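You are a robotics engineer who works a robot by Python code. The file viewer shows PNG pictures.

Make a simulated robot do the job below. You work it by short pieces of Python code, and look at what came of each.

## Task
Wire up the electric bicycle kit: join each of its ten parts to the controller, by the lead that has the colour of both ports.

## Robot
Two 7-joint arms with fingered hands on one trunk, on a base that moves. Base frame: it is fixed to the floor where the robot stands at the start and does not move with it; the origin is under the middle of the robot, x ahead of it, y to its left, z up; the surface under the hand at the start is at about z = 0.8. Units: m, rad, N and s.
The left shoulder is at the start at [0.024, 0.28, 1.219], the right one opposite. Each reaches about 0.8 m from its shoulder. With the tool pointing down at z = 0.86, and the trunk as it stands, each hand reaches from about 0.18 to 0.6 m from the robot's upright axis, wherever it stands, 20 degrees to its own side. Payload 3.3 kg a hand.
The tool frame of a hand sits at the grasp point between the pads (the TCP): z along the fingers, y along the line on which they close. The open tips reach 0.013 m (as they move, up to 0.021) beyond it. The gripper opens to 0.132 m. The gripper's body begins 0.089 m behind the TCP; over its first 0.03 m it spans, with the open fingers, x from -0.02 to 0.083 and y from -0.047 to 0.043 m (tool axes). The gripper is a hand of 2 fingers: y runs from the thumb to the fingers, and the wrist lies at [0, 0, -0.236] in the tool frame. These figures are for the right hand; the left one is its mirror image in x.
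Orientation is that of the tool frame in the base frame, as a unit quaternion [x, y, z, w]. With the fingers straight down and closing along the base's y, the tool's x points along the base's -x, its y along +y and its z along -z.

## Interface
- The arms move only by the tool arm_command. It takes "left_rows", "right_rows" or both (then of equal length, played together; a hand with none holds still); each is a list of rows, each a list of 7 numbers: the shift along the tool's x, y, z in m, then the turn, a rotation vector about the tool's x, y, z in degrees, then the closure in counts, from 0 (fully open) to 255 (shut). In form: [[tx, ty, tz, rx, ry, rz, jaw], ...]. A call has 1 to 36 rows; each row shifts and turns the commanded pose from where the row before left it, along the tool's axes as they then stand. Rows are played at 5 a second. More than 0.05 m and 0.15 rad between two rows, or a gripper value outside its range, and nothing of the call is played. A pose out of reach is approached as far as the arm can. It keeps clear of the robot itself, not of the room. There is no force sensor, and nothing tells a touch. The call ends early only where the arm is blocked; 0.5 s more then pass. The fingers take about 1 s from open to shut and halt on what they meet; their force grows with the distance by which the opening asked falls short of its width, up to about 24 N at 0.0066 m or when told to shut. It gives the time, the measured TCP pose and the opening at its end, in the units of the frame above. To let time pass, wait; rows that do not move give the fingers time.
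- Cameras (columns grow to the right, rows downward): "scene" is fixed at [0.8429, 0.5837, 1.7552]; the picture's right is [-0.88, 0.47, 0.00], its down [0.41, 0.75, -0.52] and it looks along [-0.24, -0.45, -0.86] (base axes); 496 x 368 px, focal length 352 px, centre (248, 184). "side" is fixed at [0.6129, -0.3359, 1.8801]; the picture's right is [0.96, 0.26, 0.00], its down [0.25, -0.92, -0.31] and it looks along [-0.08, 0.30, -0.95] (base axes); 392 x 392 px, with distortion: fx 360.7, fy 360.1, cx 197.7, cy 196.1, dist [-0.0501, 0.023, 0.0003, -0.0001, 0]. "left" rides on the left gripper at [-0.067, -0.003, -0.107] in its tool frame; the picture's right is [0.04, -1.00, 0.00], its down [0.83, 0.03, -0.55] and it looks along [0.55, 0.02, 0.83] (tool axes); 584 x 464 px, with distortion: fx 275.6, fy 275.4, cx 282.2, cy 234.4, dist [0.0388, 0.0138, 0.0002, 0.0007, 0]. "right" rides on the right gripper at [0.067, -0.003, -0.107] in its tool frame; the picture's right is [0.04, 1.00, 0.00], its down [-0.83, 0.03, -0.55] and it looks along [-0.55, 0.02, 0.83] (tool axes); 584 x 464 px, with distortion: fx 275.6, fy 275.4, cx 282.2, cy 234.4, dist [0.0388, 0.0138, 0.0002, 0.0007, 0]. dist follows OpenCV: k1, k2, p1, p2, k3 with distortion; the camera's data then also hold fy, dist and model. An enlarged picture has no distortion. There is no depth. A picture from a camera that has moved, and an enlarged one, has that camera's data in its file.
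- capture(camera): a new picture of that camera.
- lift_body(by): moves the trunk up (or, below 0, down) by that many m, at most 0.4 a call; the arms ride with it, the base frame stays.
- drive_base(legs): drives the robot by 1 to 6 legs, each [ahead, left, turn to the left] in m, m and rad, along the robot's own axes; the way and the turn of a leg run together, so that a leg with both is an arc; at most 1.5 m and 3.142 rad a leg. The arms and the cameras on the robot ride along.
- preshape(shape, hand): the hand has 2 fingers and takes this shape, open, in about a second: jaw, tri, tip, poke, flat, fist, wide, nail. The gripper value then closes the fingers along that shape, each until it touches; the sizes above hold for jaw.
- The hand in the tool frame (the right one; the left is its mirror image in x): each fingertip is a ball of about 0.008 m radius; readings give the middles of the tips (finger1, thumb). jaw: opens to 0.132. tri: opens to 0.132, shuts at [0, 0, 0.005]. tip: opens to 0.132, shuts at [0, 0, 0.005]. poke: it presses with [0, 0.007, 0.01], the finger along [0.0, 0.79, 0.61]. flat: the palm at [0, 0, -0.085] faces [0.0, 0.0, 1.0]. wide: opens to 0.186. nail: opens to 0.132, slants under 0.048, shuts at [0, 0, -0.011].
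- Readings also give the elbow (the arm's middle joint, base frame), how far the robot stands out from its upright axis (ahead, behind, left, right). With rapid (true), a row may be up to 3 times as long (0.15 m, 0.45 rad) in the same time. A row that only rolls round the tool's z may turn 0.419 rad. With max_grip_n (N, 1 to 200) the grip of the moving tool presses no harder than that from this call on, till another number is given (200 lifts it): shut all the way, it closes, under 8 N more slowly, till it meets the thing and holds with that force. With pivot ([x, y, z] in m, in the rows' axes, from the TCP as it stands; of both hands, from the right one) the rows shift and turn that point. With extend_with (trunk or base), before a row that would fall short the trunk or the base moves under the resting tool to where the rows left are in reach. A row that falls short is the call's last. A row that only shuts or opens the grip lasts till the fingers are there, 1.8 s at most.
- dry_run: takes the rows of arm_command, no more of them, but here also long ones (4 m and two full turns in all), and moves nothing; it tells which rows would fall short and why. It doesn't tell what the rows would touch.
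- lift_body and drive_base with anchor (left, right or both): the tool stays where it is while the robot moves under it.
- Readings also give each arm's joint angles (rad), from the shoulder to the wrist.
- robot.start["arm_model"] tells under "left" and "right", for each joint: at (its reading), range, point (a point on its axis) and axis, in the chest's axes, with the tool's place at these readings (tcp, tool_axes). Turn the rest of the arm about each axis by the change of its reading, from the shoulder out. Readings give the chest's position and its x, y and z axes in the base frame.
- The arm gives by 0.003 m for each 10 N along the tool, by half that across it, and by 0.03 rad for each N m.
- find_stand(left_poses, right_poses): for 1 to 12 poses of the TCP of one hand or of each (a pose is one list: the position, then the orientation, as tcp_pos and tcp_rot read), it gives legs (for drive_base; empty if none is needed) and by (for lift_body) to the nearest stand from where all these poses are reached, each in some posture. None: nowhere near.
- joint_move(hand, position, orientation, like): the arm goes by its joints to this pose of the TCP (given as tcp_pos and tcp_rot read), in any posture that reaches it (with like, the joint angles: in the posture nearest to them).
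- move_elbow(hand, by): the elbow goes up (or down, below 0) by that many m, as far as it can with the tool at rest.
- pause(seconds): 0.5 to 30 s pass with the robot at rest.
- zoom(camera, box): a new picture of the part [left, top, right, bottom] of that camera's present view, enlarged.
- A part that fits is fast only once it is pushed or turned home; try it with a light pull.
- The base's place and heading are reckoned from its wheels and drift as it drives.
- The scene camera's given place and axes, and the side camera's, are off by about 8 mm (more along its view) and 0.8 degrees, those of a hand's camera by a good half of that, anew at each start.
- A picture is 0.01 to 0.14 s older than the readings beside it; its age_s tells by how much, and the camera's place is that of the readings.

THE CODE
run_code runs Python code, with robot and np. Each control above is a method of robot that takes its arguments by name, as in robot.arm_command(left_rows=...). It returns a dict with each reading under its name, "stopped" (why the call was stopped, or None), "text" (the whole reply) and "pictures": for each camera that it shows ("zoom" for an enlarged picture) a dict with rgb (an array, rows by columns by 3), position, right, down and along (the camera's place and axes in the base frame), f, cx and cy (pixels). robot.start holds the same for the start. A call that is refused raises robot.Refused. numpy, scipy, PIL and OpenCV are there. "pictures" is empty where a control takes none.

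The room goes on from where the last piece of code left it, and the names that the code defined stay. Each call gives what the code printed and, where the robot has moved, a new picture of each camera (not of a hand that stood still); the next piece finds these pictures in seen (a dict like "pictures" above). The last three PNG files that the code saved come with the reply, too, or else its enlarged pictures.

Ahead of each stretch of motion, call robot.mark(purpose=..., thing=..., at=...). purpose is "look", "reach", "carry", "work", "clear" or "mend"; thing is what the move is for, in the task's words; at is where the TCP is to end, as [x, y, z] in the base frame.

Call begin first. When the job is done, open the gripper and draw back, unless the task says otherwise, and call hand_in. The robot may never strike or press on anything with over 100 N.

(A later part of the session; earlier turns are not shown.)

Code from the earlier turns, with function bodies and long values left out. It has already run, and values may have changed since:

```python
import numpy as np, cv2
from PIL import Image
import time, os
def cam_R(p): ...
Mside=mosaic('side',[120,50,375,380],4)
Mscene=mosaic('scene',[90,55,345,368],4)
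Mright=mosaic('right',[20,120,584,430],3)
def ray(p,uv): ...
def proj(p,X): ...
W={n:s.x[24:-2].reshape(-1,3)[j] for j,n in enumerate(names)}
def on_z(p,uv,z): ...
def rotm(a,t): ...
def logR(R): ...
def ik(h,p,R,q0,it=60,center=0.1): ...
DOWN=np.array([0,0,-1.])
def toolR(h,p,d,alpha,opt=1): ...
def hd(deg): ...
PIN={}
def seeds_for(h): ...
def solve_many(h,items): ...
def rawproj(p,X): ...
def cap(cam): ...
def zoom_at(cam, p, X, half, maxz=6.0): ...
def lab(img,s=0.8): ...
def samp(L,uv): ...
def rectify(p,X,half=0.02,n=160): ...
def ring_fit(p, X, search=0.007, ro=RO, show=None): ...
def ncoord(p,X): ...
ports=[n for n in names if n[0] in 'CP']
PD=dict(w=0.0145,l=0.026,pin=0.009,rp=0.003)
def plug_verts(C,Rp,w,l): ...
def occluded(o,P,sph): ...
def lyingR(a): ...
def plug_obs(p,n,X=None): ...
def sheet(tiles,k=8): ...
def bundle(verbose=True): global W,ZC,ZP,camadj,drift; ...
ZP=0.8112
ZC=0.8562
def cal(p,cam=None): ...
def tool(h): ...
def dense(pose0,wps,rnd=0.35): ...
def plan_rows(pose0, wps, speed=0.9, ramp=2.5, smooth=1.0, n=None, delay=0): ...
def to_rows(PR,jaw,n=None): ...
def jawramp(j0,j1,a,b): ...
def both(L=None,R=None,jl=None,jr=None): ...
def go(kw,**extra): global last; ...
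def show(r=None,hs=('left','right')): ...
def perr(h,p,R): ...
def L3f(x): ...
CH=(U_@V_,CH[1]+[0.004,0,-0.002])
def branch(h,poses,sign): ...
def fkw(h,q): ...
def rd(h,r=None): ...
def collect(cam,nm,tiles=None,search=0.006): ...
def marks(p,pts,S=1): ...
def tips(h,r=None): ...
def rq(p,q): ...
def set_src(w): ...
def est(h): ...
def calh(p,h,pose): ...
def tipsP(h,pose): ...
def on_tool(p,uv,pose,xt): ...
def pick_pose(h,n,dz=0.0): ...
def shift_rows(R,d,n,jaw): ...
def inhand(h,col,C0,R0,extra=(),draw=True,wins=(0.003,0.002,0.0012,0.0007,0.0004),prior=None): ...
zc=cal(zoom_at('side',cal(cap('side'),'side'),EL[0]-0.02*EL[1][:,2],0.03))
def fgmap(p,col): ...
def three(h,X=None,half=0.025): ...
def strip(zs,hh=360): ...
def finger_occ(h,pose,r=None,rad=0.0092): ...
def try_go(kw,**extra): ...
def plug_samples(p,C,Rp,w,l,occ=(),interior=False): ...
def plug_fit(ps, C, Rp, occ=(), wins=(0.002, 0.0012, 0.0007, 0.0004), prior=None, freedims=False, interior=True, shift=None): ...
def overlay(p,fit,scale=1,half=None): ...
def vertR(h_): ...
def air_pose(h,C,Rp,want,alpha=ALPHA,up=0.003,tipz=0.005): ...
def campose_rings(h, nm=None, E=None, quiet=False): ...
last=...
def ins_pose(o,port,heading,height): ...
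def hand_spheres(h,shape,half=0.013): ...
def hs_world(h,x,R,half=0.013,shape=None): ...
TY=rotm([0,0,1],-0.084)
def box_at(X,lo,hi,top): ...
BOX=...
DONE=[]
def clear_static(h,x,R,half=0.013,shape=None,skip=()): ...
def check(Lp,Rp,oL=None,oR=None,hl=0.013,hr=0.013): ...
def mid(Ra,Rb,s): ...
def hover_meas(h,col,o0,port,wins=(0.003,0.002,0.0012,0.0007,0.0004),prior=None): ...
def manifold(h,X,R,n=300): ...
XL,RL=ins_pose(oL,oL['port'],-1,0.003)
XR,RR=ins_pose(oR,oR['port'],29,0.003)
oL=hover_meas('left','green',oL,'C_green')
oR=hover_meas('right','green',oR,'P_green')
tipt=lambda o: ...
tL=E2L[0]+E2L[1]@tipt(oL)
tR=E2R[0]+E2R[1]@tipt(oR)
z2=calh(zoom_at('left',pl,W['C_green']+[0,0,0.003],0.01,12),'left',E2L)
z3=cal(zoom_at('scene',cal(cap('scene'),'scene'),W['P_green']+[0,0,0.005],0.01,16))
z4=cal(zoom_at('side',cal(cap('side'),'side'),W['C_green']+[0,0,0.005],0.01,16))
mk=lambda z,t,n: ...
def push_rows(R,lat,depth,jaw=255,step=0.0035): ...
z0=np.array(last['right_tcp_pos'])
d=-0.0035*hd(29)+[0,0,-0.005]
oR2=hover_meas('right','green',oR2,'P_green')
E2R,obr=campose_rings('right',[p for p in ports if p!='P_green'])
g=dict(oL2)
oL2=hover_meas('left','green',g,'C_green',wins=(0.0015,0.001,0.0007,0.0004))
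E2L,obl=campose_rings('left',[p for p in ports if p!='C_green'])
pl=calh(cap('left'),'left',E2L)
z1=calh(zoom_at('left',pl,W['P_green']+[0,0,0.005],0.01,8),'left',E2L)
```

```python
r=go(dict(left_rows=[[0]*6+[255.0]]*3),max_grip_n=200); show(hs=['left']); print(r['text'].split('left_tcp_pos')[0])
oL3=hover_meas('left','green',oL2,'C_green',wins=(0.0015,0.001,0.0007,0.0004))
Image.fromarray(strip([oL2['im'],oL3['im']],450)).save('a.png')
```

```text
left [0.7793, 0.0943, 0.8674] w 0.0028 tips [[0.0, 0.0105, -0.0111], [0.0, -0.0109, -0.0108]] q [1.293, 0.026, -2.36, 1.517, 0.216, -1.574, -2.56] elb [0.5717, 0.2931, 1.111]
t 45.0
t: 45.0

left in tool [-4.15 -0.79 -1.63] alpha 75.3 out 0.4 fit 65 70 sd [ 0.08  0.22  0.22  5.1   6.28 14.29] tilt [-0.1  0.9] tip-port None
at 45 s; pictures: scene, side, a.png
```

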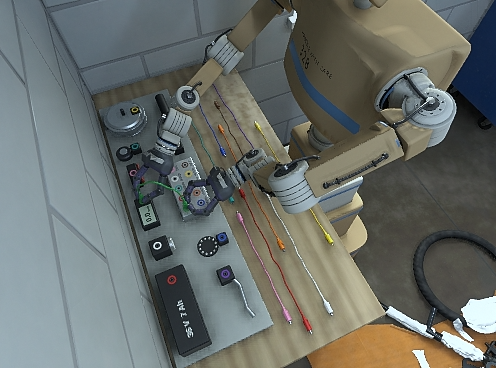

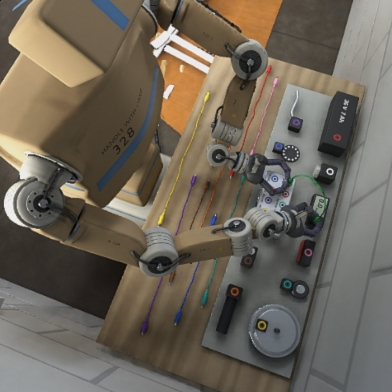

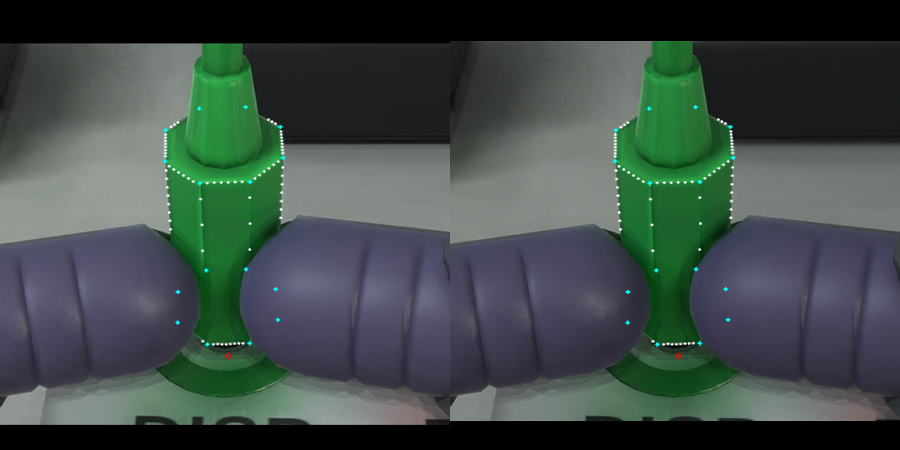

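```python
robot.mark(purpose='work',thing='green lead',at=L3f(oL3['E'][0]+[0.0098,0,0.004]))
dl=0.0098*hd(-1)+[0,0,0.004]
Lr=[[0]*6+[222.0]]+shift_rows(RL,dl,2,222)
Rr_=shift_rows(RR,[0.0026,0.0024,0.0074],2,255)+shift_rows(RR,[0,0,0.002],1,255)
r=go(dict(left_rows=Lr,right_rows=Rr_)); show()
g=dict(oL3); g['Ct']=oL3['Ct']-RL.T@dl
oL4=hover_meas('left','green',g,'C_green',wins=(0.004,0.0025,0.0015,0.001,0.0007,0.0004)); E2L,obl=campose_rings('left',[p for p in ports if p!='C_green']); print((E2L[0]+E2L[1]@tipt(oL4)-W['C_green'])*1000)
oR3=hover_meas('right','green',oR2,'P_green'); E2R,obr=campose_rings('right',[p for p in ports if p!='P_green']); print((E2R[0]+E2R[1]@tipt(oR3)-W['P_green'])*1000)
zs=three('left',X=W['C_green']+[0,0,0.015],half=0.025)
Image.fromarray(strip([oL4['im'],oR3['im']]+zs[-2:],400)).save('a.png')
```

```text
left [0.7891, 0.0936, 0.8699] w 0.0173 tips [[-0.0001, 0.0173, -0.0109], [0.0006, -0.0177, -0.0106]] q [1.3, 0.037, -2.335, 1.506, 0.204, -1.55, -2.573] elb [0.5728, 0.2953, 1.1141]
right [0.8778, 0.0045, 0.8585] w 0.0099 tips [[-0.0001, 0.0125, 0.0041], [-0.0001, -0.0095, 0.0039]] q [0.857, 0.01, -0.845, 0.941, -0.339, -0.527, 2.257] elb [0.4801, -0.2276, 1.0367]
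t 46.1
C_green ring n 102 rms 0.046 s 1.0166 vs map [0.72 0.62 1.74]
left in tool [ 1.37  0.02 -8.29] alpha 78.9 out 0.6 fit 108 109 sd [ 0.02  0.16  0.19  4.57  2.1  10.16] tilt [-3.9  1.4] tip-port [ 0.38  0.02 -6.09]
rings 4 shift [-1.35 -0.65 -0.9  -0.5   0.97  1.04] rms 0.13
[-0.269 -0.03  -5.241]
P_green ring n 87 rms 0.079 s 0.9797 vs map [ 1.16  0.73 -2.72]
right in tool [-2.81  0.81  5.16] alpha 54.7 out -0.3 fit 87 89 sd [ 0.07  0.11  0.34  2.99  2.53 11.42] tilt [ 0.1 -0.4] tip-port [-1.44 -0.57 -6.31]
rings 1 shift [ 0.1  -0.21 -0.28 -0.17  0.02 -0.07] rms 0.01
[-0.186 -0.055 -9.315]
at 46 s; pictures: scene, left, side, a.png
```

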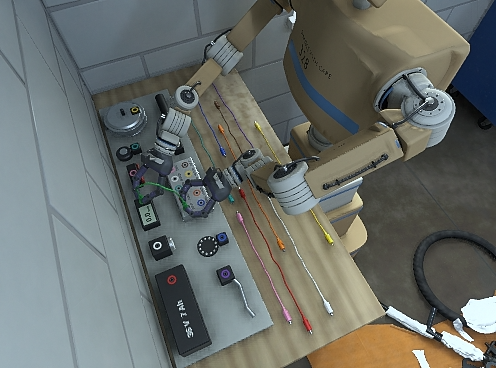

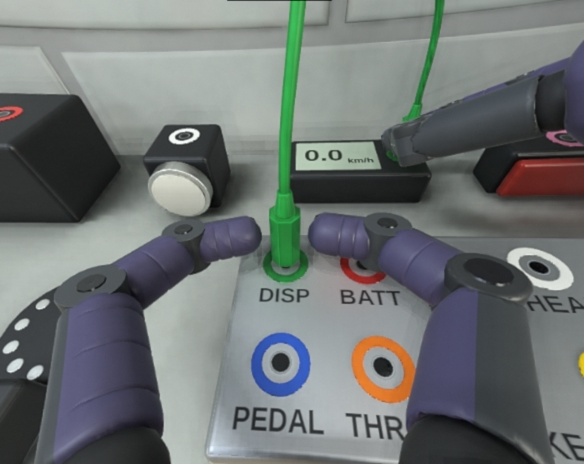

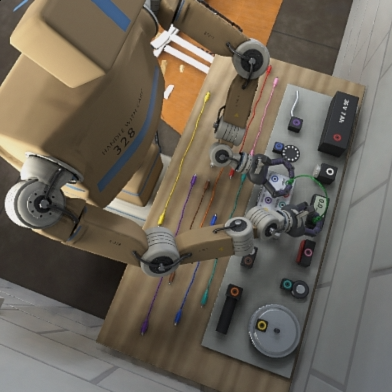

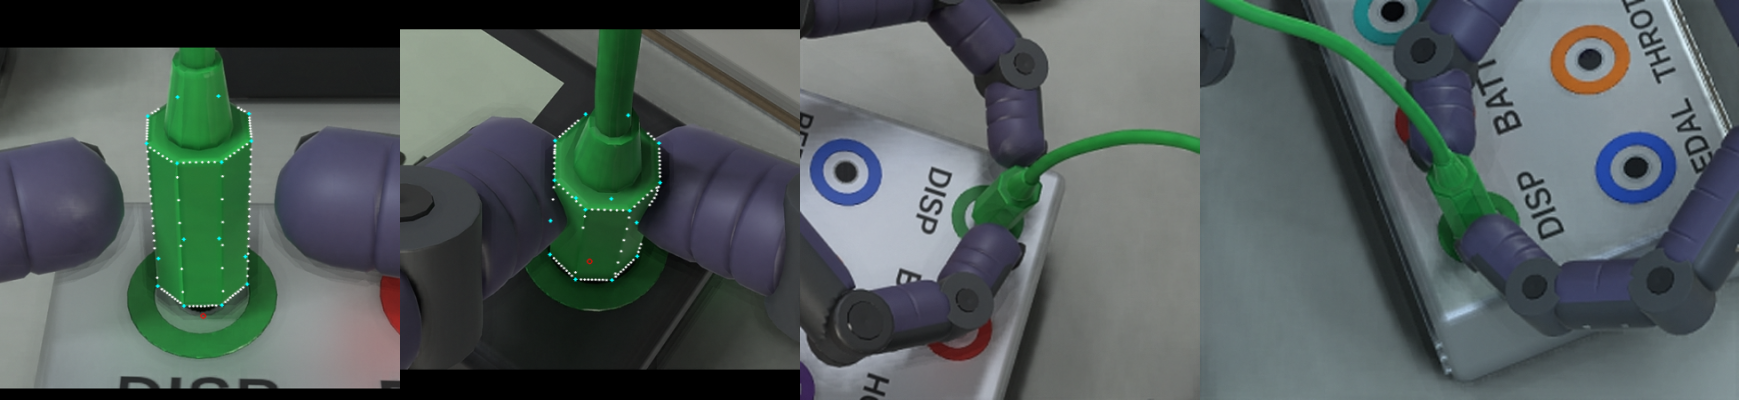

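```python
Lr=shift_rows(RL,0.0022*hd(-1)+[0,0,0.001],1,222)+[[0]*6+[255.0]]*2
r=go(dict(left_rows=Lr)); show(hs=['left'])
g=dict(oL4); g['Ct']=oL4['Ct']-RL.T@(0.0022*hd(-1)+[0,0,0.001])
oL5=hover_meas('left','green',g,'C_green',wins=(0.0025,0.0015,0.001,0.0007,0.0004))
if last['left_width']>0.007:
    z0=np.array(last['left_tcp_pos'])
    Lr=shift_rows(RL,-0.0015*hd(-1)+[0,0,-0.002],1,255)+shift_rows(RL,-0.0015*hd(-1)+[0,0,-0.008],3,255)+[[0]*6+[255.0]]
    r=go(dict(left_rows=Lr)); show(hs=['left']); print((last['left_tcp_pos']-z0)*1000)
    oL6=hover_meas('left','green',oL5,'C_green',wins=(0.0025,0.0015,0.001,0.0007,0.0004)); E2L,obl=campose_rings('left',[p for p in ports if p!='C_green']); print((E2L[0]+E2L[1]@tipt(oL6)-W['C_green'])*1000)
    Image.fromarray(strip([oL5['im'],oL6['im']],400)).save('a.png')
else: Image.fromarray(oL5['im']).save('a.png')
```

```text
left [0.7907, 0.0948, 0.8709] w 0.0072 tips [[-0.0004, 0.0116, -0.0118], [0.0003, -0.0121, -0.0132]] q [1.3, 0.038, -2.332, 1.504, 0.202, -1.546, -2.574] elb [0.5714, 0.2997, 1.1153]
t 47.6
C_green ring n 119 rms 0.041 s 1.0073 vs map [0.36 0.87 0.77]
left in tool [  2.89   0.   -11.81] alpha 75.0 out 0.4 fit 87 89 sd [ 0.03  0.2   0.22  4.5   2.1  10.33] tilt [0.1 1. ] tip-port [ 0.11 -0.04 -5.26]
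left [0.7905, 0.0929, 0.8649] w 0.0081 tips [[-0.0006, 0.0104, -0.0118], [0.0003, -0.0121, -0.0132]] q [1.288, 0.028, -2.347, 1.478, 0.206, -1.541, -2.557] elb [0.572, 0.296, 1.1113]
t 48.7
[-0.2 -1.9 -6. ]
C_green ring n 66 rms 0.104 s 0.9811 vs map [ 2.41 -0.24 -1.95]
left in tool [  2.14   0.06 -14.08] alpha 88.5 out -0.2 fit 69 92 sd [ 0.06  0.19  0.24  6.34  5.84 14.47] tilt [-13.2   0.5] tip-port [-10.46   0.53  -6.59]
rings 4 shift [-0.6   0.2  -0.18  0.3   0.36 -0.89] rms 0.15
[-8.659  0.509 -8.713]
at 49 s; pictures: scene, left, side, a.png
```

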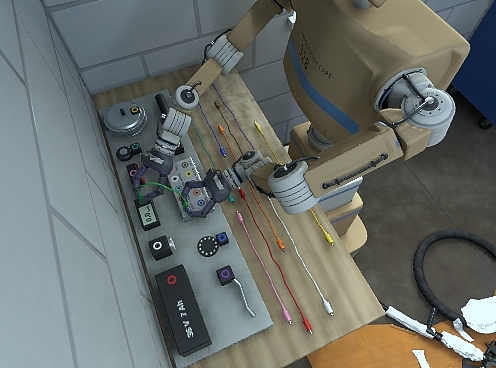

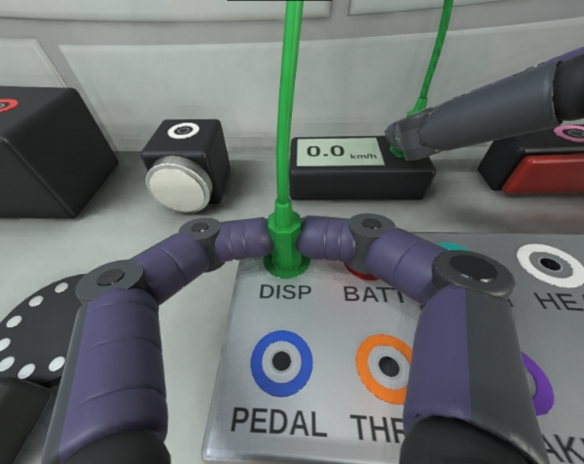

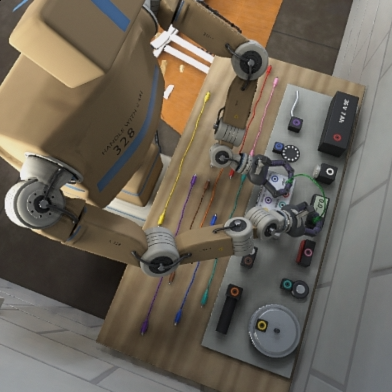

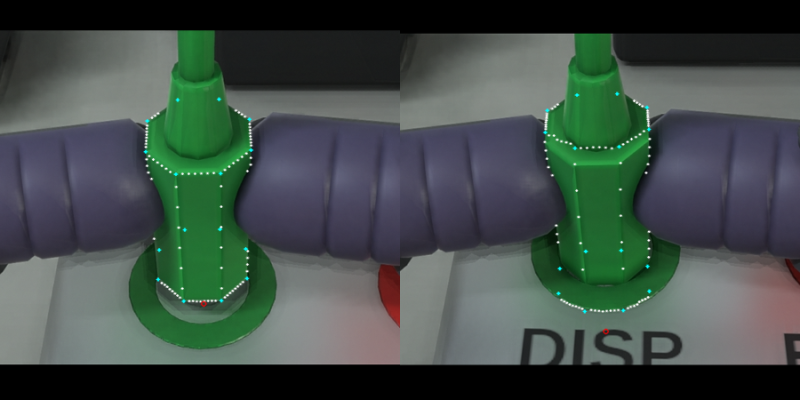

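```python
def seat_fit(zs,port,occ=(),rolls=(0,15,30),z0s=(0,0.004)):
    col=port[2:]; best=None
    for z in zs: fgmap(z,col)
    for z0 in z0s:
        for rl in rolls:
            o=plug_fit(zs,W[port]+[0,0,PD['l']/2+z0],vertR(rl),occ=occ,prior=np.array([0.0003,0.0003,0.003,0.02,0.02,0.2]),wins=(0.0012,0.0007,0.0004),shift=0.0003 if len(zs)>1 else None)
            if best is None or o['inl']-0.5*(o['n']-o['inl'])>best['inl']-0.5*(best['n']-best['inl']): best=o
    best['gap']=best['C'][2]-PD['l']/2-W[port][2]
    return best
def seated(h,port):
    E,ob=campose_rings(h,[p for p in ports if p!=port and p not in DONE],quiet=True)
    z=calh(zoom_at(h,calh(cap(h),h,E),W[port]+[0,0,0.015],0.022),h,E)
    o=seat_fit([z],port,finger_occ(h,E)); print(port,'gap mm',round(o['gap']*1000,2),'fit',o['inl'],o['n'],'rings',len(ob),'tilt',np.round(np.degrees(o['R'][:2,2]),1))
    return overlay(z,o,1.2)
im1=seated('left','C_green'); im2=seated('right','P_green')
E16=(np.array([0.4775,0.1316,0.8362]),toolR('left',PIN['B_green'],DOWN,55))
k=zc['rgb'].shape[0]/460
for uv in[(1356,232),(1316,215),(1288,148),(1436,259),(1479,270),(1529,221),(1358,80),(1498,125)]: print(on_tool(zc,((uv[0]-1168)*k,uv[1]*k),E16,0.0 if uv[0] in(1356,1436,1358,1498) else 0.009))
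Image.fromarray(strip([im1,im2],360)).save('a.png')
# panel, controller and blocks from the first mosaics
Sd=cal(Mside,'side'); Sc=cal(Mscene,'scene'); Ri=cal(Mright,'right')
print('panel edge',on_z(Sd,(673,130),0.808),on_z(Sd,(325,1186),0.808),on_z(Sc,(734,1079),0.808),on_z(Sc,(308,137),0.808))
print('ctrl top',[np.round(on_z(Sd,u,ZC),4) for u in[(594,482),(706,515),(639,745),(520,704)]],'fin',[np.round(on_z(Sc,u,0.84),4) for u in[(407,410),(494,615)]])
print('pedal block',[np.round(on_z(Sd,u,W['P_blue'][2]),4) for u in[(625,365),(658,372),(650,402),(616,394)]])
```

```text
C_green gap mm -0.15 fit 65 76 rings 4 tilt [ 1.8 -0.4]
P_green gap mm 0.25 fit 86 88 rings 1 tilt [ 1.  -0.7]
[  0.   17.7 -12.2]
[  9.   35.2 -19.3]
[  9.   53.6 -47. ]
[  0.  -20.6 -12. ]
[  9.  -41.9 -19. ]
[  9.  -57.8 -50.2]
[  0.   31.1 -84.4]
[  0.  -33.  -84.8]
panel edge [0.715 0.478 0.808] [ 0.642 -0.419  0.808] [0.715 0.479 0.808] [ 0.641 -0.419  0.808]
ctrl top [array([0.711, 0.119, 0.852]), array([0.798, 0.114, 0.852]), array([ 0.783, -0.073,  0.852]), array([ 0.694, -0.066,  0.852])] fin [array([ 0.691, -0.069,  0.84 ]), array([0.71 , 0.127, 0.84 ])]
pedal block [array([0.716, 0.23 , 0.838]), array([0.742, 0.23 , 0.838]), array([0.741, 0.203, 0.838]), array([0.714, 0.203, 0.838])]
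at 49 s; pictures: a.png
```

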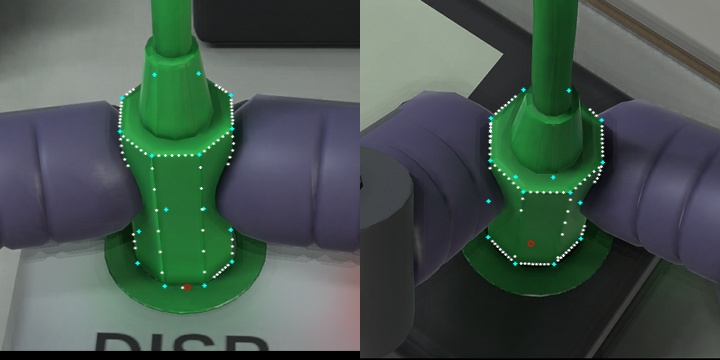

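```python
DONE+=['C_green','P_green']
BOX['ctrl']=box_at(W['C_purple'],(-0.029,-0.095),(0.063,0.095),ZC); BOX['panel']=box_at([0.678,0.03,0],(0,-0.45),(0.28,0.45),0.808)
BOX['pedal']=box_at(W['P_blue'],(-0.014,-0.014),(0.014,0.014),W['P_blue'][2]); BOX['disc']=box_at([0.772,0.20,0],(-0.032,-0.032),(0.032,0.032),0.822)
def hand_spheres(h,shape,half=0.013):
    c=1 if h=='right' else -1; S=[]
    if shape=='nail': F=[[(half,-0.011),(half+0.019,-0.0185),(half*0.6+0.043,-0.047),(0.03,-0.09)],[(-half,-0.011),(-half-0.022,-0.0185),(-half*0.6-0.0455,-0.049),(-0.033,-0.09)]]
    else: F=[[(half,0.005),(half+0.0145,-0.0135),(half*0.6+0.034,-0.046),(0.03,-0.093)],[(-half,0.005),(-half-0.012,-0.018),(-half*0.6-0.039,-0.046),(-0.033,-0.093)]]
    for f in F:
        f=np.array(f)
        for k,(r0,r1) in enumerate(((0.008,0.0095),(0.0095,0.012),(0.012,0.012))):
            for s in np.linspace(0,1,5): y,z=f[k]*(1-s)+f[k+1]*s; S.append((0,y,z,r0+(r1-r0)*s))
    S+=[(0,y,z,0.024) for y in(-0.024,0,0.024) for z in(-0.11,-0.135)]+[(0,0,-0.16,0.037),(0,0,-0.185,0.037),(0,0,-0.236,0.055),(0.072*c,-0.003,-0.115,0.019),(0.04*c,0,-0.125,0.013),(-0.028*c,0,-0.11,0.013)]
    return np.array(S)
def nail_pose(h,C,a,yaw=0,roll=0,up=0.0,alpha=55,back=0.006):
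    a=rotm([0,0,1],np.radians(yaw))@a; R=rotm(a,np.radians(roll))@toolR(h,a,DOWN,alpha)
    ball=np.array([C[0],C[1],0.8118+up])-back*a
    return ball+0.012*R[:,2],R
for yaw,roll in((0,0),(12,0),(12,3),(12,-3),(-12,3)):
    X_,R_=nail_pose('left',W['B_pink'],PIN['B_pink'],yaw,roll,0.0015); P,rr=hs_world('left',X_,R_,0.0185); Pl=P@TY
    print(yaw,roll,{n:round(1000*(np.linalg.norm(Pl-np.clip(Pl,*BOX[n]),axis=1)-rr).min(),1) for n in('pedal','panel','ctrl','table')})
```

```text
0 0 {'pedal': np.float64(-2.4), 'panel': np.float64(1.1), 'ctrl': np.float64(51.5), 'table': np.float64(4.6)}
12 0 {'pedal': np.float64(-0.1), 'panel': np.float64(1.5), 'ctrl': np.float64(60.2), 'table': np.float64(4.6)}
12 3 {'pedal': np.float64(2.9), 'panel': np.float64(3.6), 'ctrl': np.float64(60.2), 'table': np.float64(3.6)}
12 -3 {'pedal': np.float64(-2.6), 'panel': np.float64(-0.6), 'ctrl': np.float64(60.1), 'table': np.float64(3.6)}
-12 3 {'pedal': np.float64(8.7), 'panel': np.float64(2.7), 'ctrl': np.float64(43.2), 'table': np.float64(3.6)}
at 49 s; pictures: none, as the robot has not moved
```

```python
Xp,Rg=nail_pose('left',W['B_pink'],PIN['B_pink'],-7,3,0.0015)
def leave(h,pre=(0,0,0.003),back=0.05):
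    # start pose after easing the push, and a first waypoint straight back from the plug
    x,R=est(h); d=R[:,2].copy(); d[2]=0; d/=np.linalg.norm(d)
    return (x,R),(x-back*d+[0,0,0.025],R,0.7)
def with_release(kw,h,R,pre,jaw):
    kw[h+'_rows']=shift_rows(R,pre,1,255)+[[0]*6+[float(jaw)]]+kw[h+'_rows']
EL,wl=leave('left'); ER,wr=leave('right')
Xw=np.array([0.563,0.055,0.915]); Rw=toolR('right',DOWN,hd(48),55)
Lp=plan_rows(EL,[wl,(np.array([0.69,0.14,0.935]),mid(EL[1],Rg,0.5)),(Xp+[-0.004,0,0.065],Rg),(Xp+[0,0,0.028],Rg,0.5)],ramp=2.5)
Rp_=plan_rows(ER,[wr,(np.array([0.74,-0.045,0.93]),mid(ER[1],Rw,0.4)),(np.array([0.60,0.0,0.93]),Rw),(Xw,Rw,0.6)],n=len(Lp[0])-1)
check(Lp,Rp_,hl=0.02,hr=0.022)
kw=both(Lp,Rp_,214,jawramp(205,185,6,10))
with_release(kw,'left',EL[1],(0.002,0,0.004),214); with_release(kw,'right',ER[1],(0,0,-0.0015),205)
d=robot.dry_run(**kw); print(len(kw['left_rows']),d['text'][:300])
if 'every row is in reach' in d['text']:
    robot.mark(purpose='clear',thing='green lead',at=L3f(wl[0]))
    go({k:v[:2] for k,v in kw.items()})
    robot.mark(purpose='reach',thing='pink lead',at=L3f(Xp))
    go({k:v[2:] for k,v in kw.items()}); show()
    print((est('left')[0]-Xp-[0,0,0.028])*1000,(est('right')[0]-Xw)*1000)
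```

```text
rows 23 hands gap 33 0 L (5, 'C_green', 0) R (6, 'P_green', 1) span 
25 left hand would fall short: row 14, 15, 16, 17, 18, 19, 20, 21, 22, 23 (row 14: the arm would meet the robot's body; short by 0.007 m and 0.122 rad; another posture of the arm reaches the last pose; with extend_with the robot looks for a place from which the rows are in reach)
left fingertips at the
at 49 s; pictures: scene, side
```

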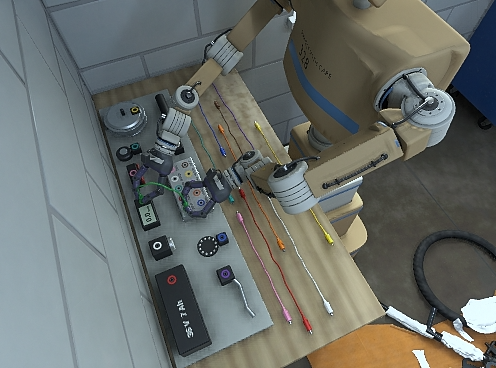

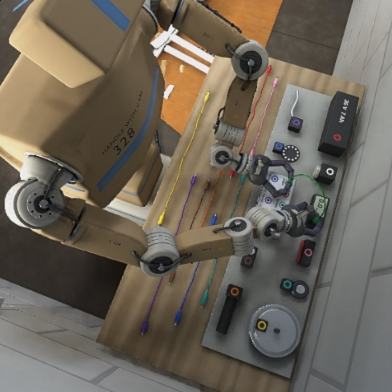

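```python
def qnow(h): return np.array(last[h+'_joint angles'])
def qfor(h,X,R,q0,center=0.1):
    q,e,mg,P=ik(h,CH[0].T@(X-CH[1]),CH[0].T@R,q0,it=60,center=center); return q,e,mg
def joint_wps(h,qa,qb,Xa,Xb,n=5,bump=0.0):
    out=[]; ea=Xa-fkw(h,qa)[0]; eb=Xb-fkw(h,qb)[0]
    for s in np.linspace(0,1,n+2)[1:-1]:
        x,R,P=fkw(h,qa+(qb-qa)*s); out.append((x+ea*(1-s)+eb*s+[0,0,bump*np.sin(np.pi*s)],R))
    return out
def orient_wps(h,qa,qb,pts):
    # given TCP points, orientations from the joint-space blend
    n=len(pts); return [(np.array(p),fkw(h,qa+(qb-qa)*(k+1)/(n+1))[1]) for k,p in enumerate(pts)]
qa=qfor('left',wl[0],wl[1],qnow('left'),0)[0]; X1=Xp+[-0.004,0,0.065]; qb,e,mg=qfor('left',X1,Rg,[1.3,0.7,-1.7,1.6,-0.8,0.2,-0.8]); print(qa,qb,e,mg)
for w in joint_wps('left',qa,qb,wl[0],X1): print(w[0],w[1][:,2],np.degrees(logR(w[1]@EL[1].T)))
print(np.degrees(logR(Rg@EL[1].T)))
for name,wps in(('joint',joint_wps('left',qa,qb,wl[0],X1,bump=0.02)),('orient',orient_wps('left',qa,qb,[[0.71,0.11,0.925],[0.685,0.135,0.935],[0.66,0.16,0.91]]))):
    Lp=plan_rows(EL,[wl]+wps+[(X1,Rg),(Xp+[0,0,0.028],Rg,0.5)],ramp=2.5); check(Lp,Rp_,hl=0.02,hr=0.022)
    print(name,robot.dry_run(**both(Lp,None,214))['text'][:200])
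```

```text
[ 1.33   0.016 -2.363  1.701  0.218 -1.743 -2.554] [ 1.321  0.789 -1.561  1.739 -0.949  0.178 -0.779] 1.3637995933336165e-16 0.5167983297393611
[0.754 0.078 0.863] [ 0.894 -0.163 -0.417] [-15.134  11.321  -3.457]
[0.756 0.075 0.84 ] [ 0.767 -0.283 -0.576] [-29.683  25.452  -2.674]
[0.744 0.085 0.825] [ 0.593 -0.377 -0.712] [-43.3    41.338   2.869]
[0.721 0.107 0.822] [ 0.382 -0.45  -0.807] [-55.611  57.913  13.451]
[0.687 0.138 0.836] [ 0.153 -0.511 -0.846] [-66.155  74.161  29.122]
[-74.296  89.178  49.726]
rows 24 hands gap 25 7 L (-10, 'ctrl', 8) R (6, 'P_green', 1) span 
joint every row is in reach
left fingertips at the last pose, as now bent (base frame): [[0.639, 0.184, 0.837], [0.661, 0.18, 0.839]]
rows 24 hands gap 33 0 L (5, 'C_green', 0) R (6, 'P_green', 1) span 
orient left hand would fall short: row 11, 12, 13, 14, 15, 16, 17, 18, 19, 20, 21, 22 (row 11: the arm would meet the robot's body; short by 0.007 m and 0.122 rad; another posture of the arm reaches the last
at 49 s; pictures: scene, side
```

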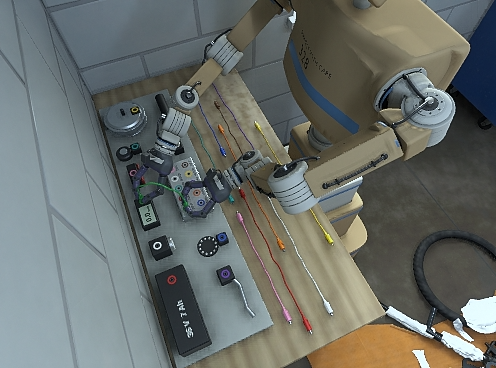

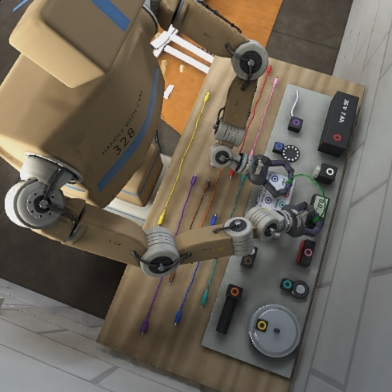

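```python
def swing_twist(Ra,Rb,way=0):
    za,zb=Ra[:,2],Rb[:,2]; ax=np.cross(za,zb); an=np.arctan2(np.linalg.norm(ax),za@zb); ax=ax/(np.linalg.norm(ax)+1e-12)
    T=(rotm(ax,an)@Ra).T@Rb; tw=np.arctan2(T[1,0],T[0,0])
    if way and np.sign(tw)!=way: tw+=way*2*np.pi
    return (lambda s1,s2:rotm(ax,an*s1)@Ra@rotm([0,0,1],tw*s2)),an,tw
def dry(h,PR,jaw=200):
    rows=to_rows(PR,jaw)
    if len(rows)>36: return 'long'
    t=robot.dry_run(**{h+'_rows':rows})['text']; return 'ok' if 'every row is in reach' in t else t.split(';')[0][:140]
f,an,tw=swing_twist(EL[1],Rg); print(np.degrees([an,tw]))
t0=time.time()
for s1,s2 in((0.5,0.5),(0.7,0.3),(0.3,0.7),(0.85,0.35),(0.6,0.15)):
    for Xm in([0.69,0.14,0.935],[0.72,0.12,0.93],[0.70,0.09,0.92],[0.72,0.16,0.92]):
        Lp=plan_rows(EL,[wl,(np.array(Xm),f(s1,s2)),(X1,Rg),(Xp+[0,0,0.028],Rg,0.5)],ramp=2.5)
        print(s1,s2,Xm,len(Lp[0]),dry('left',Lp))
print(time.time()-t0); Image.fromarray(np.zeros((8,8,3),np.uint8)).save('a.png')
```

```text
[  81.553 -106.733]
0.5 0.5 [0.69, 0.14, 0.935] 25 left hand would fall short: row 11, 12, 13, 14, 15, 16, 17, 18, 19, 20, 21, 22 (row 11: joint 7 at its end (1 is at the shoulder)
0.5 0.5 [0.72, 0.12, 0.93] 25 ok
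0.5 0.5 [0.7, 0.09, 0.92] 25 left hand would fall short: row 13, 14, 15, 16, 17, 18, 19, 20, 21, 22 (row 13: the arm would meet the robot's body
0.5 0.5 [0.72, 0.16, 0.92] 25 ok
0.7 0.3 [0.69, 0.14, 0.935] 26 left hand would fall short: row 9, 10, 11, 12, 13, 14, 15, 16, 17, 18, 19, 20, 21, 22 (row 9: joint 7 at its end (1 is at the shoulder)
0.7 0.3 [0.72, 0.12, 0.93] 26 ok
0.7 0.3 [0.7, 0.09, 0.92] 26 ok
0.7 0.3 [0.72, 0.16, 0.92] 26 ok
0.3 0.7 [0.69, 0.14, 0.935] 26 left hand would fall short: row 16, 17, 18, 19, 20, 21, 22, 23, 24 (row 16: joint 7 at its end (1 is at the shoulder)
0.3 0.7 [0.72, 0.12, 0.93] 26 ok
0.3 0.7 [0.7, 0.09, 0.92] 26 left hand would fall short: row 17, 18, 19, 20, 21, 22, 23, 24 (row 17: the arm would meet the robot's body
0.3 0.7 [0.72, 0.16, 0.92] 26 ok
0.85 0.35 [0.69, 0.14, 0.935] 27 left hand would fall short: row 9, 10, 11, 12, 13, 14, 15, 18, 19, 20, 21, 22 (row 9: the arm would meet the robot's body
0.85 0.35 [0.72, 0.12, 0.93] 27 ok
0.85 0.35 [0.7, 0.09, 0.92] 27 ok
0.85 0.35 [0.72, 0.16, 0.92] 27 ok
0.6 0.15 [0.69, 0.14, 0.935] 26 ok
0.6 0.15 [0.72, 0.12, 0.93] 26 ok
0.6 0.15 [0.7, 0.09, 0.92] 26 ok
0.6 0.15 [0.72, 0.16, 0.92] 26 ok
11.707935810089111
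at 49 s; pictures: scene, side, a.png
```

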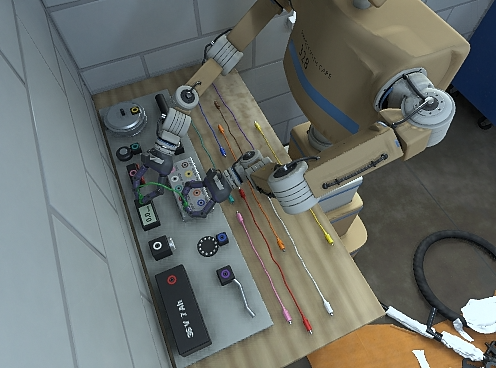

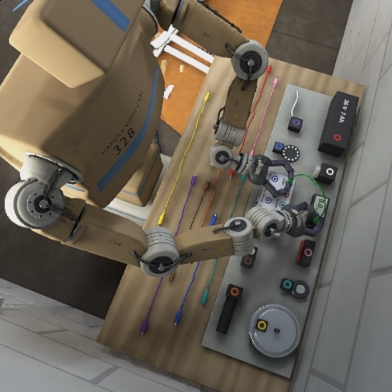

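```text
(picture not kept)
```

```python
Lp=plan_rows(EL,[wl,(np.array([0.712,0.135,0.925]),f(0.68,0.25)),(X1,Rg),(Xp+[0,0,0.028],Rg,0.5)],ramp=2.5)
Rp_=plan_rows(ER,[wr,(np.array([0.74,-0.055,0.93]),mid(ER[1],Rw,0.4)),(np.array([0.60,-0.01,0.93]),Rw),(Xw,Rw,0.6)],n=len(Lp[0])-1)
check(Lp,Rp_,hl=0.02,hr=0.022)
def release_and_go(Lp,Rp_,jl,jr,preL,preR,openL,openR,thing_old,thing_new,at_new,**extra):
    kw=both(Lp,Rp_,jl,jr)
    rel=dict(left_rows=shift_rows(Lp[1][0],preL,1,255)+[[0]*6+[float(openL)]],right_rows=shift_rows(Rp_[1][0],preR,1,255)+[[0]*6+[float(openR)]])
    t=robot.dry_run(**kw)['text']
    if 'every row is in reach' not in t: print('NOT RUN',t[:300]); return None
    robot.mark(purpose='clear',thing=thing_old,at=L3f(Lp[0][4])); go(rel)
    robot.mark(purpose='reach',thing=thing_new,at=L3f(at_new)); return go(kw,**extra)
r=release_and_go(Lp,Rp_,214,jawramp(205,185,6,10),(0.002,0,0.004),(0,0,-0.0015),214,205,'green lead','pink lead',Xp)
if r:
    show(); print((est('left')[0]-Xp-[0,0,0.028])*1000,(est('right')[0]-Xw)*1000)
    def lying_meas(h,n):
        E=est(h); z=fgmap(calh(zoom_at(h,calh(cap(h),h,E),W[n],0.022),h,E),n[2:])
        o=plug_fit([z],W[n],lyingR(PIN[n]),occ=finger_occ(h,E),prior=np.array([0.004,0.001,0.004,0.01,0.1,0.05]),wins=(0.004,0.002,0.0012,0.0007,0.0004))
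        print(n,'vs map',np.round((o['C']-W[n])*1000,2),'yaw',round(np.degrees(np.cross(PIN[n],o['R'][:,2])[2]),1),o['inl'],o['n']); o['E']=E; o['im']=overlay(z,o,1.2); return o
    oP=lying_meas('left','B_pink'); Image.fromarray(oP['im']).save('a.png')
```

```text
rows 25 hands gap 33 0 L (5, 'C_green', 0) R (6, 'P_green', 1) span 
left [0.6494, 0.1755, 0.8324] w 0.0199 tips [[0.0, 0.0179, -0.0109], [-0.0001, -0.0194, -0.0118]] q [1.031, 0.714, -1.197, 1.583, -1.164, 0.058, -0.995] elb [0.5211, 0.4824, 1.0998]
right [0.5633, 0.0535, 0.913] w 0.0348 tips [[0.0002, 0.0266, 0.0061], [0.0002, -0.027, 0.0048]] q [0.23, 0.304, -0.822, 2.295, -0.7, -1.093, 2.447] elb [0.3192, -0.3029, 0.9435]
t 57.0
[-0.165  1.246  0.058] [ 0.07  -1.409 -1.612]
B_pink vs map [0.14 0.39 0.35] yaw 0.2 125 126
at 57 s; pictures: scene, right, left, side, a.png
```

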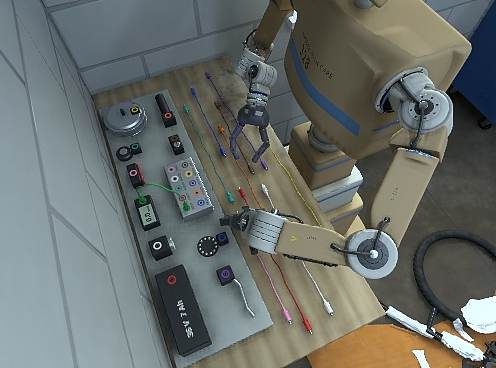

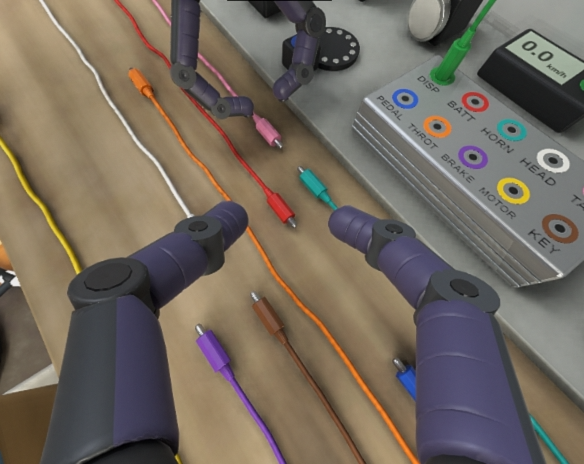

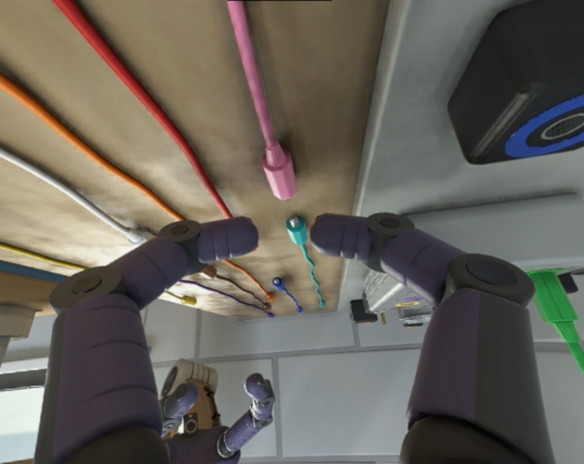

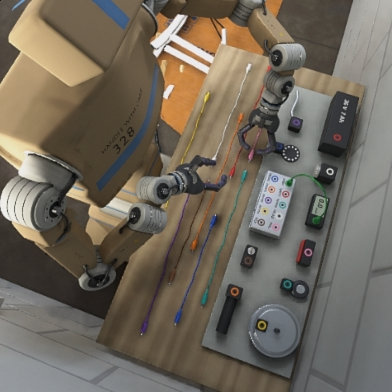

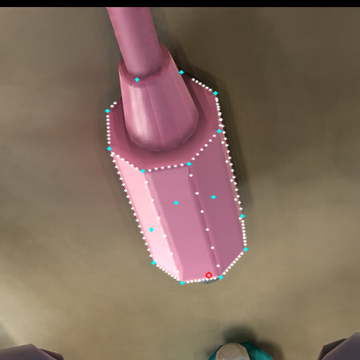

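```python
def do_pick(h,n,oP,yaw=0,roll=0,up=0.0,jaw=214):
    Xp,Rg=nail_pose(h,oP['C'],PIN[n],yaw,roll,up+0.5*(oP['C'][2]-ZP))
    P=plan_rows(oP['E'],[(Xp+[0,0,0.008],Rg,0.45),(Xp,Rg,0.13)],ramp=1.2)
    r=go({h+'_rows':to_rows(P,jaw)+[[0]*6+[255.0]]},max_grip_n=5); E=est(h)
    print('pinch: width',r[h+'_width'],r[h+'_fingertips'],'off',np.round((E[0]-Xp)*1000,1))
    C0=E[1].T@(oP['C']-E[0]); C0[1]=-0.0005; R0=Rg.T@rotm([0,0,1],np.radians(yaw))@lyingR(PIN[n])
    o=inhand(h,n[2:],C0,R0,wins=(0.002,0.0012,0.0007,0.0004)); o['im']=overlay(o['z'],o,1.2)
    return o,Xp,Rg
oL,Xp,Rg=do_pick('left','B_pink',oP,-7,3,0.0012)
zs=three('left',half=0.035)
Image.fromarray(strip([oL['im'],zs[1]],400)).save('a.png')
```

```text
pinch: width 0.0081 [[0.0003, 0.0114, -0.0114], [-0.0002, -0.0129, -0.0121]] off [-0.4  1.4  1.6]
left plug in tool mm [ 0.79 -0.97 -2.08] alpha 54.5 out -0.2 roll -1.5 68 71 sd [ 0.07  0.13  0.31  3.31  5.43 13.53]
at 59 s; pictures: scene, left, side, a.png
```

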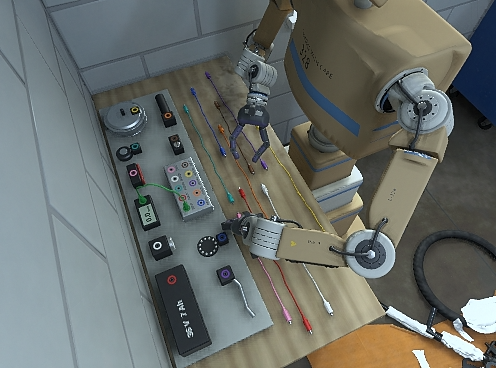

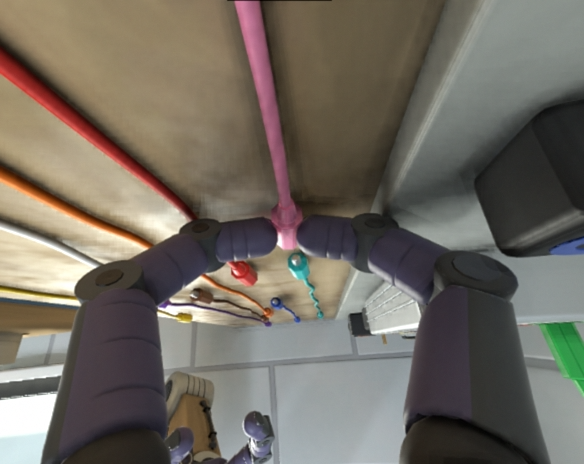

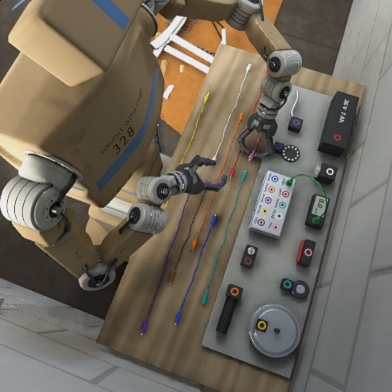

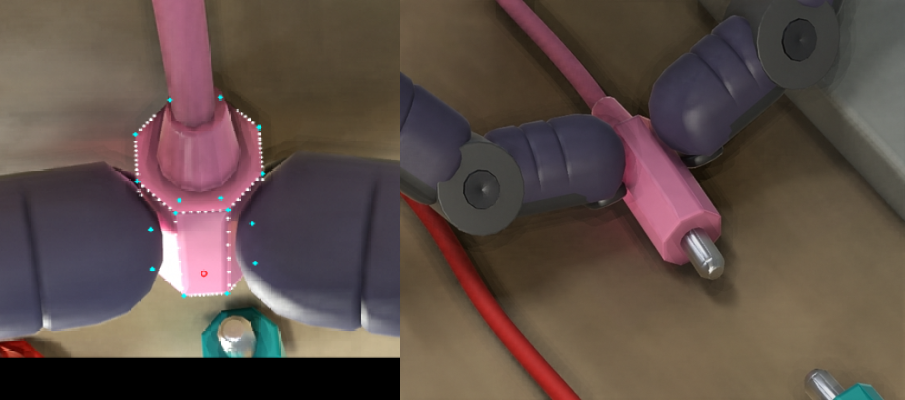

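```python
def hang_meas(h,col,guess,rad=0.05,want=None):
    E=est(h); p=calh(cap(h),h,E); z=fgmap(calh(zoom_at(h,p,guess,rad+0.02),h,E),col)
    # coarse search: plug-shaped blob of this colour, hanging pin down
    F=z['F']; best=(-1,None); cp=np.array(z['position']); Rc_=cam_R(z)
    for dist in np.linalg.norm(guess-cp)*np.array([0.82,0.9,1.0,1.1,1.2]):
        X0=cp+(guess-cp)/np.linalg.norm(guess-cp)*dist; uv=proj(z,plug_verts(X0,vertR(10),PD['w'],PD['l'])); c=proj(z,X0)
        sc=z['f']/((X0-cp)@Rc_[:,2]); k=int(sc*0.026); m=np.zeros((2*k+1,2*k+1),np.uint8)
        cv2.fillConvexPoly(m,cv2.convexHull((uv-c+k).astype(np.int32)),1); dd=int(sc*0.003)*2+1
        o_=cv2.dilate(m,np.ones((dd,dd),np.uint8))-m; K=m/m.sum()-o_/o_.sum()
        S=cv2.filter2D(F,-1,K.astype(np.float32),borderType=cv2.BORDER_CONSTANT); i,j=np.unravel_index(S.argmax(),S.shape)
        if S[i,j]>best[0]: o0,d0=ray(z,(j,i)); best=(S[i,j],o0+d0*dist)
    X=best[1]; z=fgmap(calh(zoom_at(h,p,X,0.022),h,E),col); bo=None
    for rl in(0,15,30):
        o=plug_fit([z],X,vertR(rl),occ=finger_occ(h,E),wins=(0.003,0.002,0.0012,0.0007,0.0004),prior=np.array([0.015,0.015,0.015,0.15,0.15,0.3]))
        if bo is None or o['inl']>bo['inl']: bo=o
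    o=bo; o['E']=E; o['z']=z; o['im']=overlay(z,o,1.2)
    print('hanging',col,'score',round(float(best[0]),2),np.round(o['C'],4),'vs guess',np.round((o['C']-guess)*1000),'tilt',np.round(np.degrees(o['R'][:2,2]),1),'flat',round(np.degrees(np.arctan2(o['R'][1,1],o['R'][0,1]))%45),o['inl'],o['n'])
    return o
Xh=np.array([0.62,0.055,1.165]); Rh=toolR('left',hd(-93),DOWN,55); EL=oL['E']
Lp=plan_rows(EL,[(EL[0]+[0,0,0.016],Rg,0.2),(np.array([0.643,0.165,0.97]),mid(Rg,Rh,0.7),0.9),(np.array([0.63,0.115,1.085]),Rh,0.55),(Xh,Rh,0.4)],ramp=3)
robot.mark(purpose='carry',thing='pink lead',at=L3f(Xh))
r=try_go(both(Lp,None,255))
if r:
    show(); last=robot.pause(seconds=1.5)
    oH=hang_meas('right','pink',Xh+[-0.003,0.065,-0.27]); oL=inhand('left','pink',oL['Ct'],oL['Rt'])
    Image.fromarray(strip([oH['im'],overlay(oL['z'],oL,1.2),cap('right')],360)).save('a.png')
```

```text
left [0.6191, 0.0535, 1.1652] w 0.0062 tips [[0.0003, 0.0114, -0.0114], [-0.0009, -0.0133, -0.0111]] q [2.009, 0.449, -1.328, 1.756, -1.243, 0.51, 0.065] elb [0.5587, 0.4102, 1.3358]
right [0.5631, 0.053, 0.9132] w 0.0348 tips [[0.0002, 0.0266, 0.0061], [0.0002, -0.027, 0.0048]] q [0.237, 0.307, -0.827, 2.297, -0.702, -1.094, 2.461] elb [0.3272, -0.2983, 0.9437]
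t 63.6
hanging pink score 0.48 [0.623 0.054 0.866] vs guess [  6. -66. -29.] tilt [ 1.9 -1.4] flat 40 72 72
left plug in tool mm [ 6.39 -0.01  9.1 ] alpha 66.8 out 0.8 roll -1.8 35 47 sd [ 0.12  0.29  0.51 16.58 11.02 17.92]
at 65 s; pictures: scene, left, side, a.png
```

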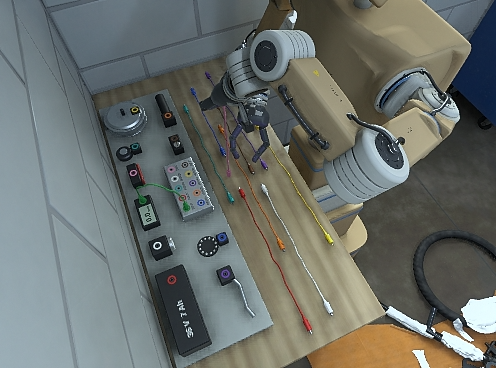

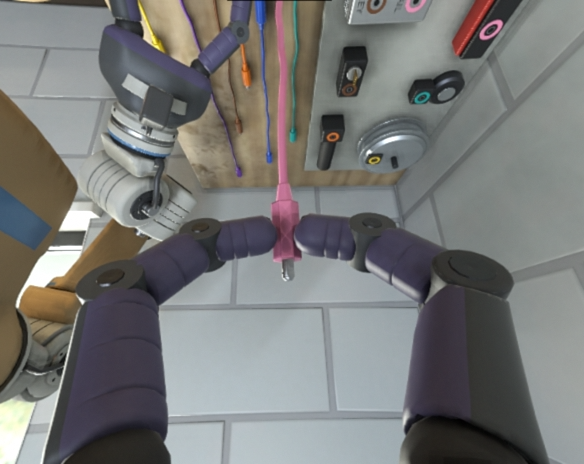

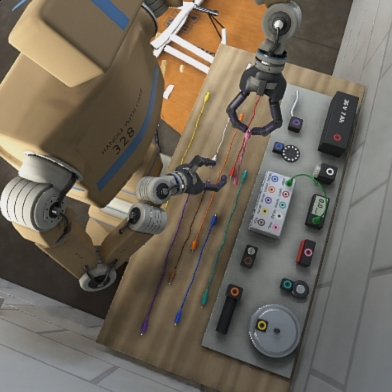

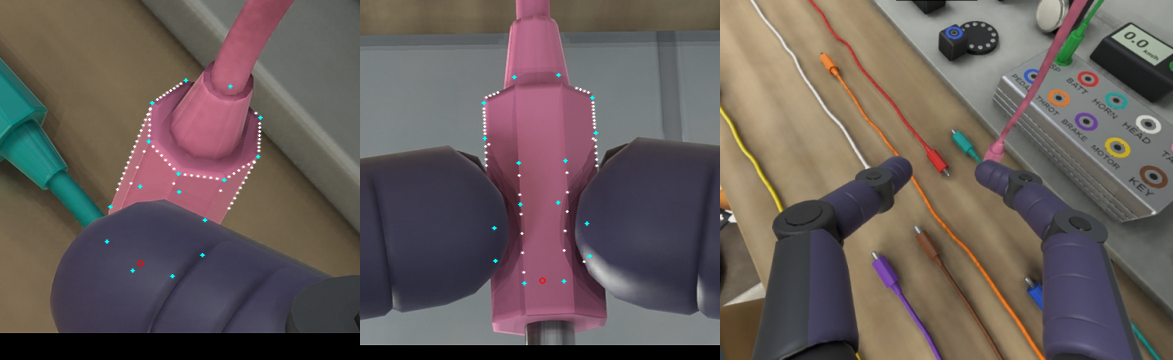

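```python
def tool_plugR(h,alpha):
    return toolR(h,hd(0),DOWN,alpha).T@lyingR(hd(0))
def inhand_search(h,col,alphas,C0=(0.001,-0.0005,0.0)):
    E=est(h); p=calh(cap(h),h,E); z=fgmap(calh(zoom_at(h,p,E[0],0.026),h,E),col); best=None
    for al in alphas:
        for dx in(-0.003,0,0.003):
            o=plug_fit([z],E[0]+E[1]@(np.array(C0)+[dx,0,0]),E[1]@tool_plugR(h,al),occ=finger_occ(h,E),wins=(0.002,0.0012,0.0007,0.0004),prior=np.array([0.002,0.004,0.004,0.2,0.05,0.1]))
            sc=o['inl']-(o['n']-o['inl'])
            if best is None or sc>best[0]: best=(sc,o)
    o=best[1]; o['Ct']=E[1].T@(o['C']-E[0]); o['Rt']=E[1].T@o['R']; o['E']=E; o['z']=z; o['im']=overlay(z,o,1.2,0.026)
    a=o['Rt'][:,2]; sg=1 if h=='right' else -1; o['alpha']=np.degrees(np.arctan2(-sg*a[0],a[2]))
    ball=np.mean(last[h+'_fingertips'],0); al=np.radians(o['alpha']); dh=np.array([sg*np.cos(al),0,np.sin(al)])
    print(h,'in tool',np.round(o['Ct']*1000,2),'alpha',round(o['alpha'],1),'ahead of pads',round((o['Ct']-ball)@dh*1000,1),'ahead of nails',round((o['Ct']-ball-[0,0,0.011])@dh*1000,1),o['inl'],o['n'])
    return o
oL=inhand_search('left','pink',(120,135,150))
zs=three('left',half=0.03)
Image.fromarray(strip([oL['im']]+zs[-2:],400)).save('a.png')
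```

```text
left in tool [ 3.58 -0.34 -1.48] alpha 136.2 ahead of pads 9.6 ahead of nails 2.0 67 68
at 65 s; pictures: a.png
```

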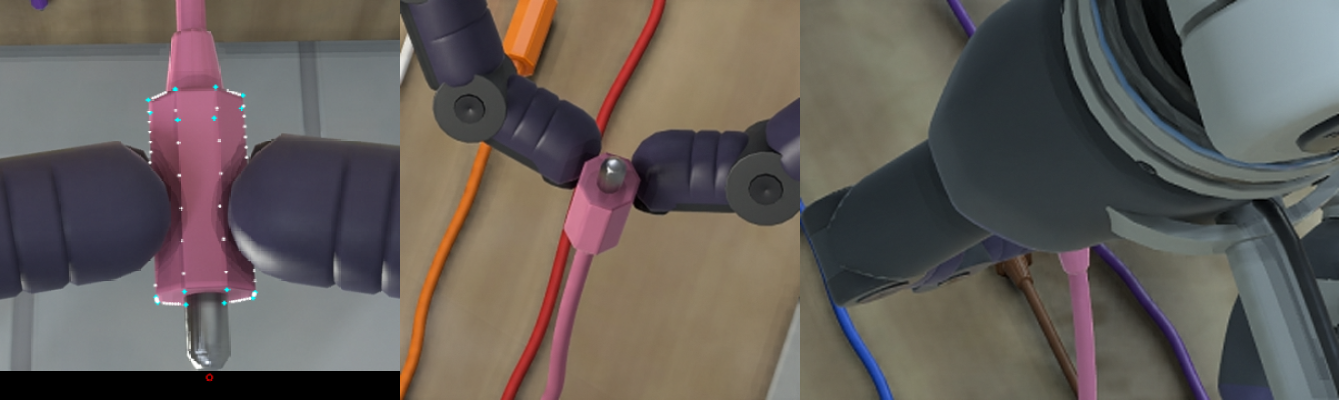

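```python
def up_pose(h,head,elev):
    # tool pointing along heading 'head', 'elev' degrees above level, camera underneath
    return toolR(h,-DOWN,hd(head),90-elev)
EL=oL['E']; Ru=up_pose('left',-93,40); Xu=np.array([0.615,0.108,1.195])
print(np.degrees(logR(Ru@EL[1].T)))
Lp=plan_rows(EL,[(Xu,Ru,0.8)],ramp=3)
Rp_=(np.array([est('right')[0]]),np.array([est('right')[1]])); check(Lp,Rp_,hr=0.026)
robot.mark(purpose='mend',thing='pink lead',at=L3f(Xu))
r=try_go(both(Lp,None,255))
if r:
    last=robot.pause(seconds=1.0); show()
    oL=inhand_search('left','pink',(50,60,75))
    oH=hang_meas('right','pink',Xu+[0.003,0.0,-0.30])
    Image.fromarray(strip([oH['im'],oL['im'],cap('right')],360)).save('a.png')
```

```text
[-94.88    4.794   0.098]
rows 19 hands gap 129 19 L (174, 'brake', 19) R (102, 'table', 0) span 
left [0.6163, 0.1068, 1.1947] w 0.0055 tips [[-0.0008, 0.0105, -0.0114], [0.0003, -0.0121, -0.0117]] q [0.632, 0.756, -1.04, 1.915, 0.337, 0.801, -0.323] elb [0.4599, 0.498, 1.0366]
right [0.5631, 0.0535, 0.9131] w 0.0348 tips [[0.0002, 0.0266, 0.0061], [0.0002, -0.027, 0.0048]] q [0.236, 0.307, -0.827, 2.295, -0.696, -1.093, 2.452] elb [0.3272, -0.2983, 0.9437]
t 71.1
left in tool [-3.73 -0.66 -2.14] alpha 54.3 ahead of pads 9.7 ahead of nails 0.7 65 67
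hanging pink score 0.85 [0.617 0.093 0.889] vs guess [ -1. -15.  -6.] tilt [-0.1 -3.3] flat 43 113 113
at 71 s; pictures: scene, left, side, a.png
```

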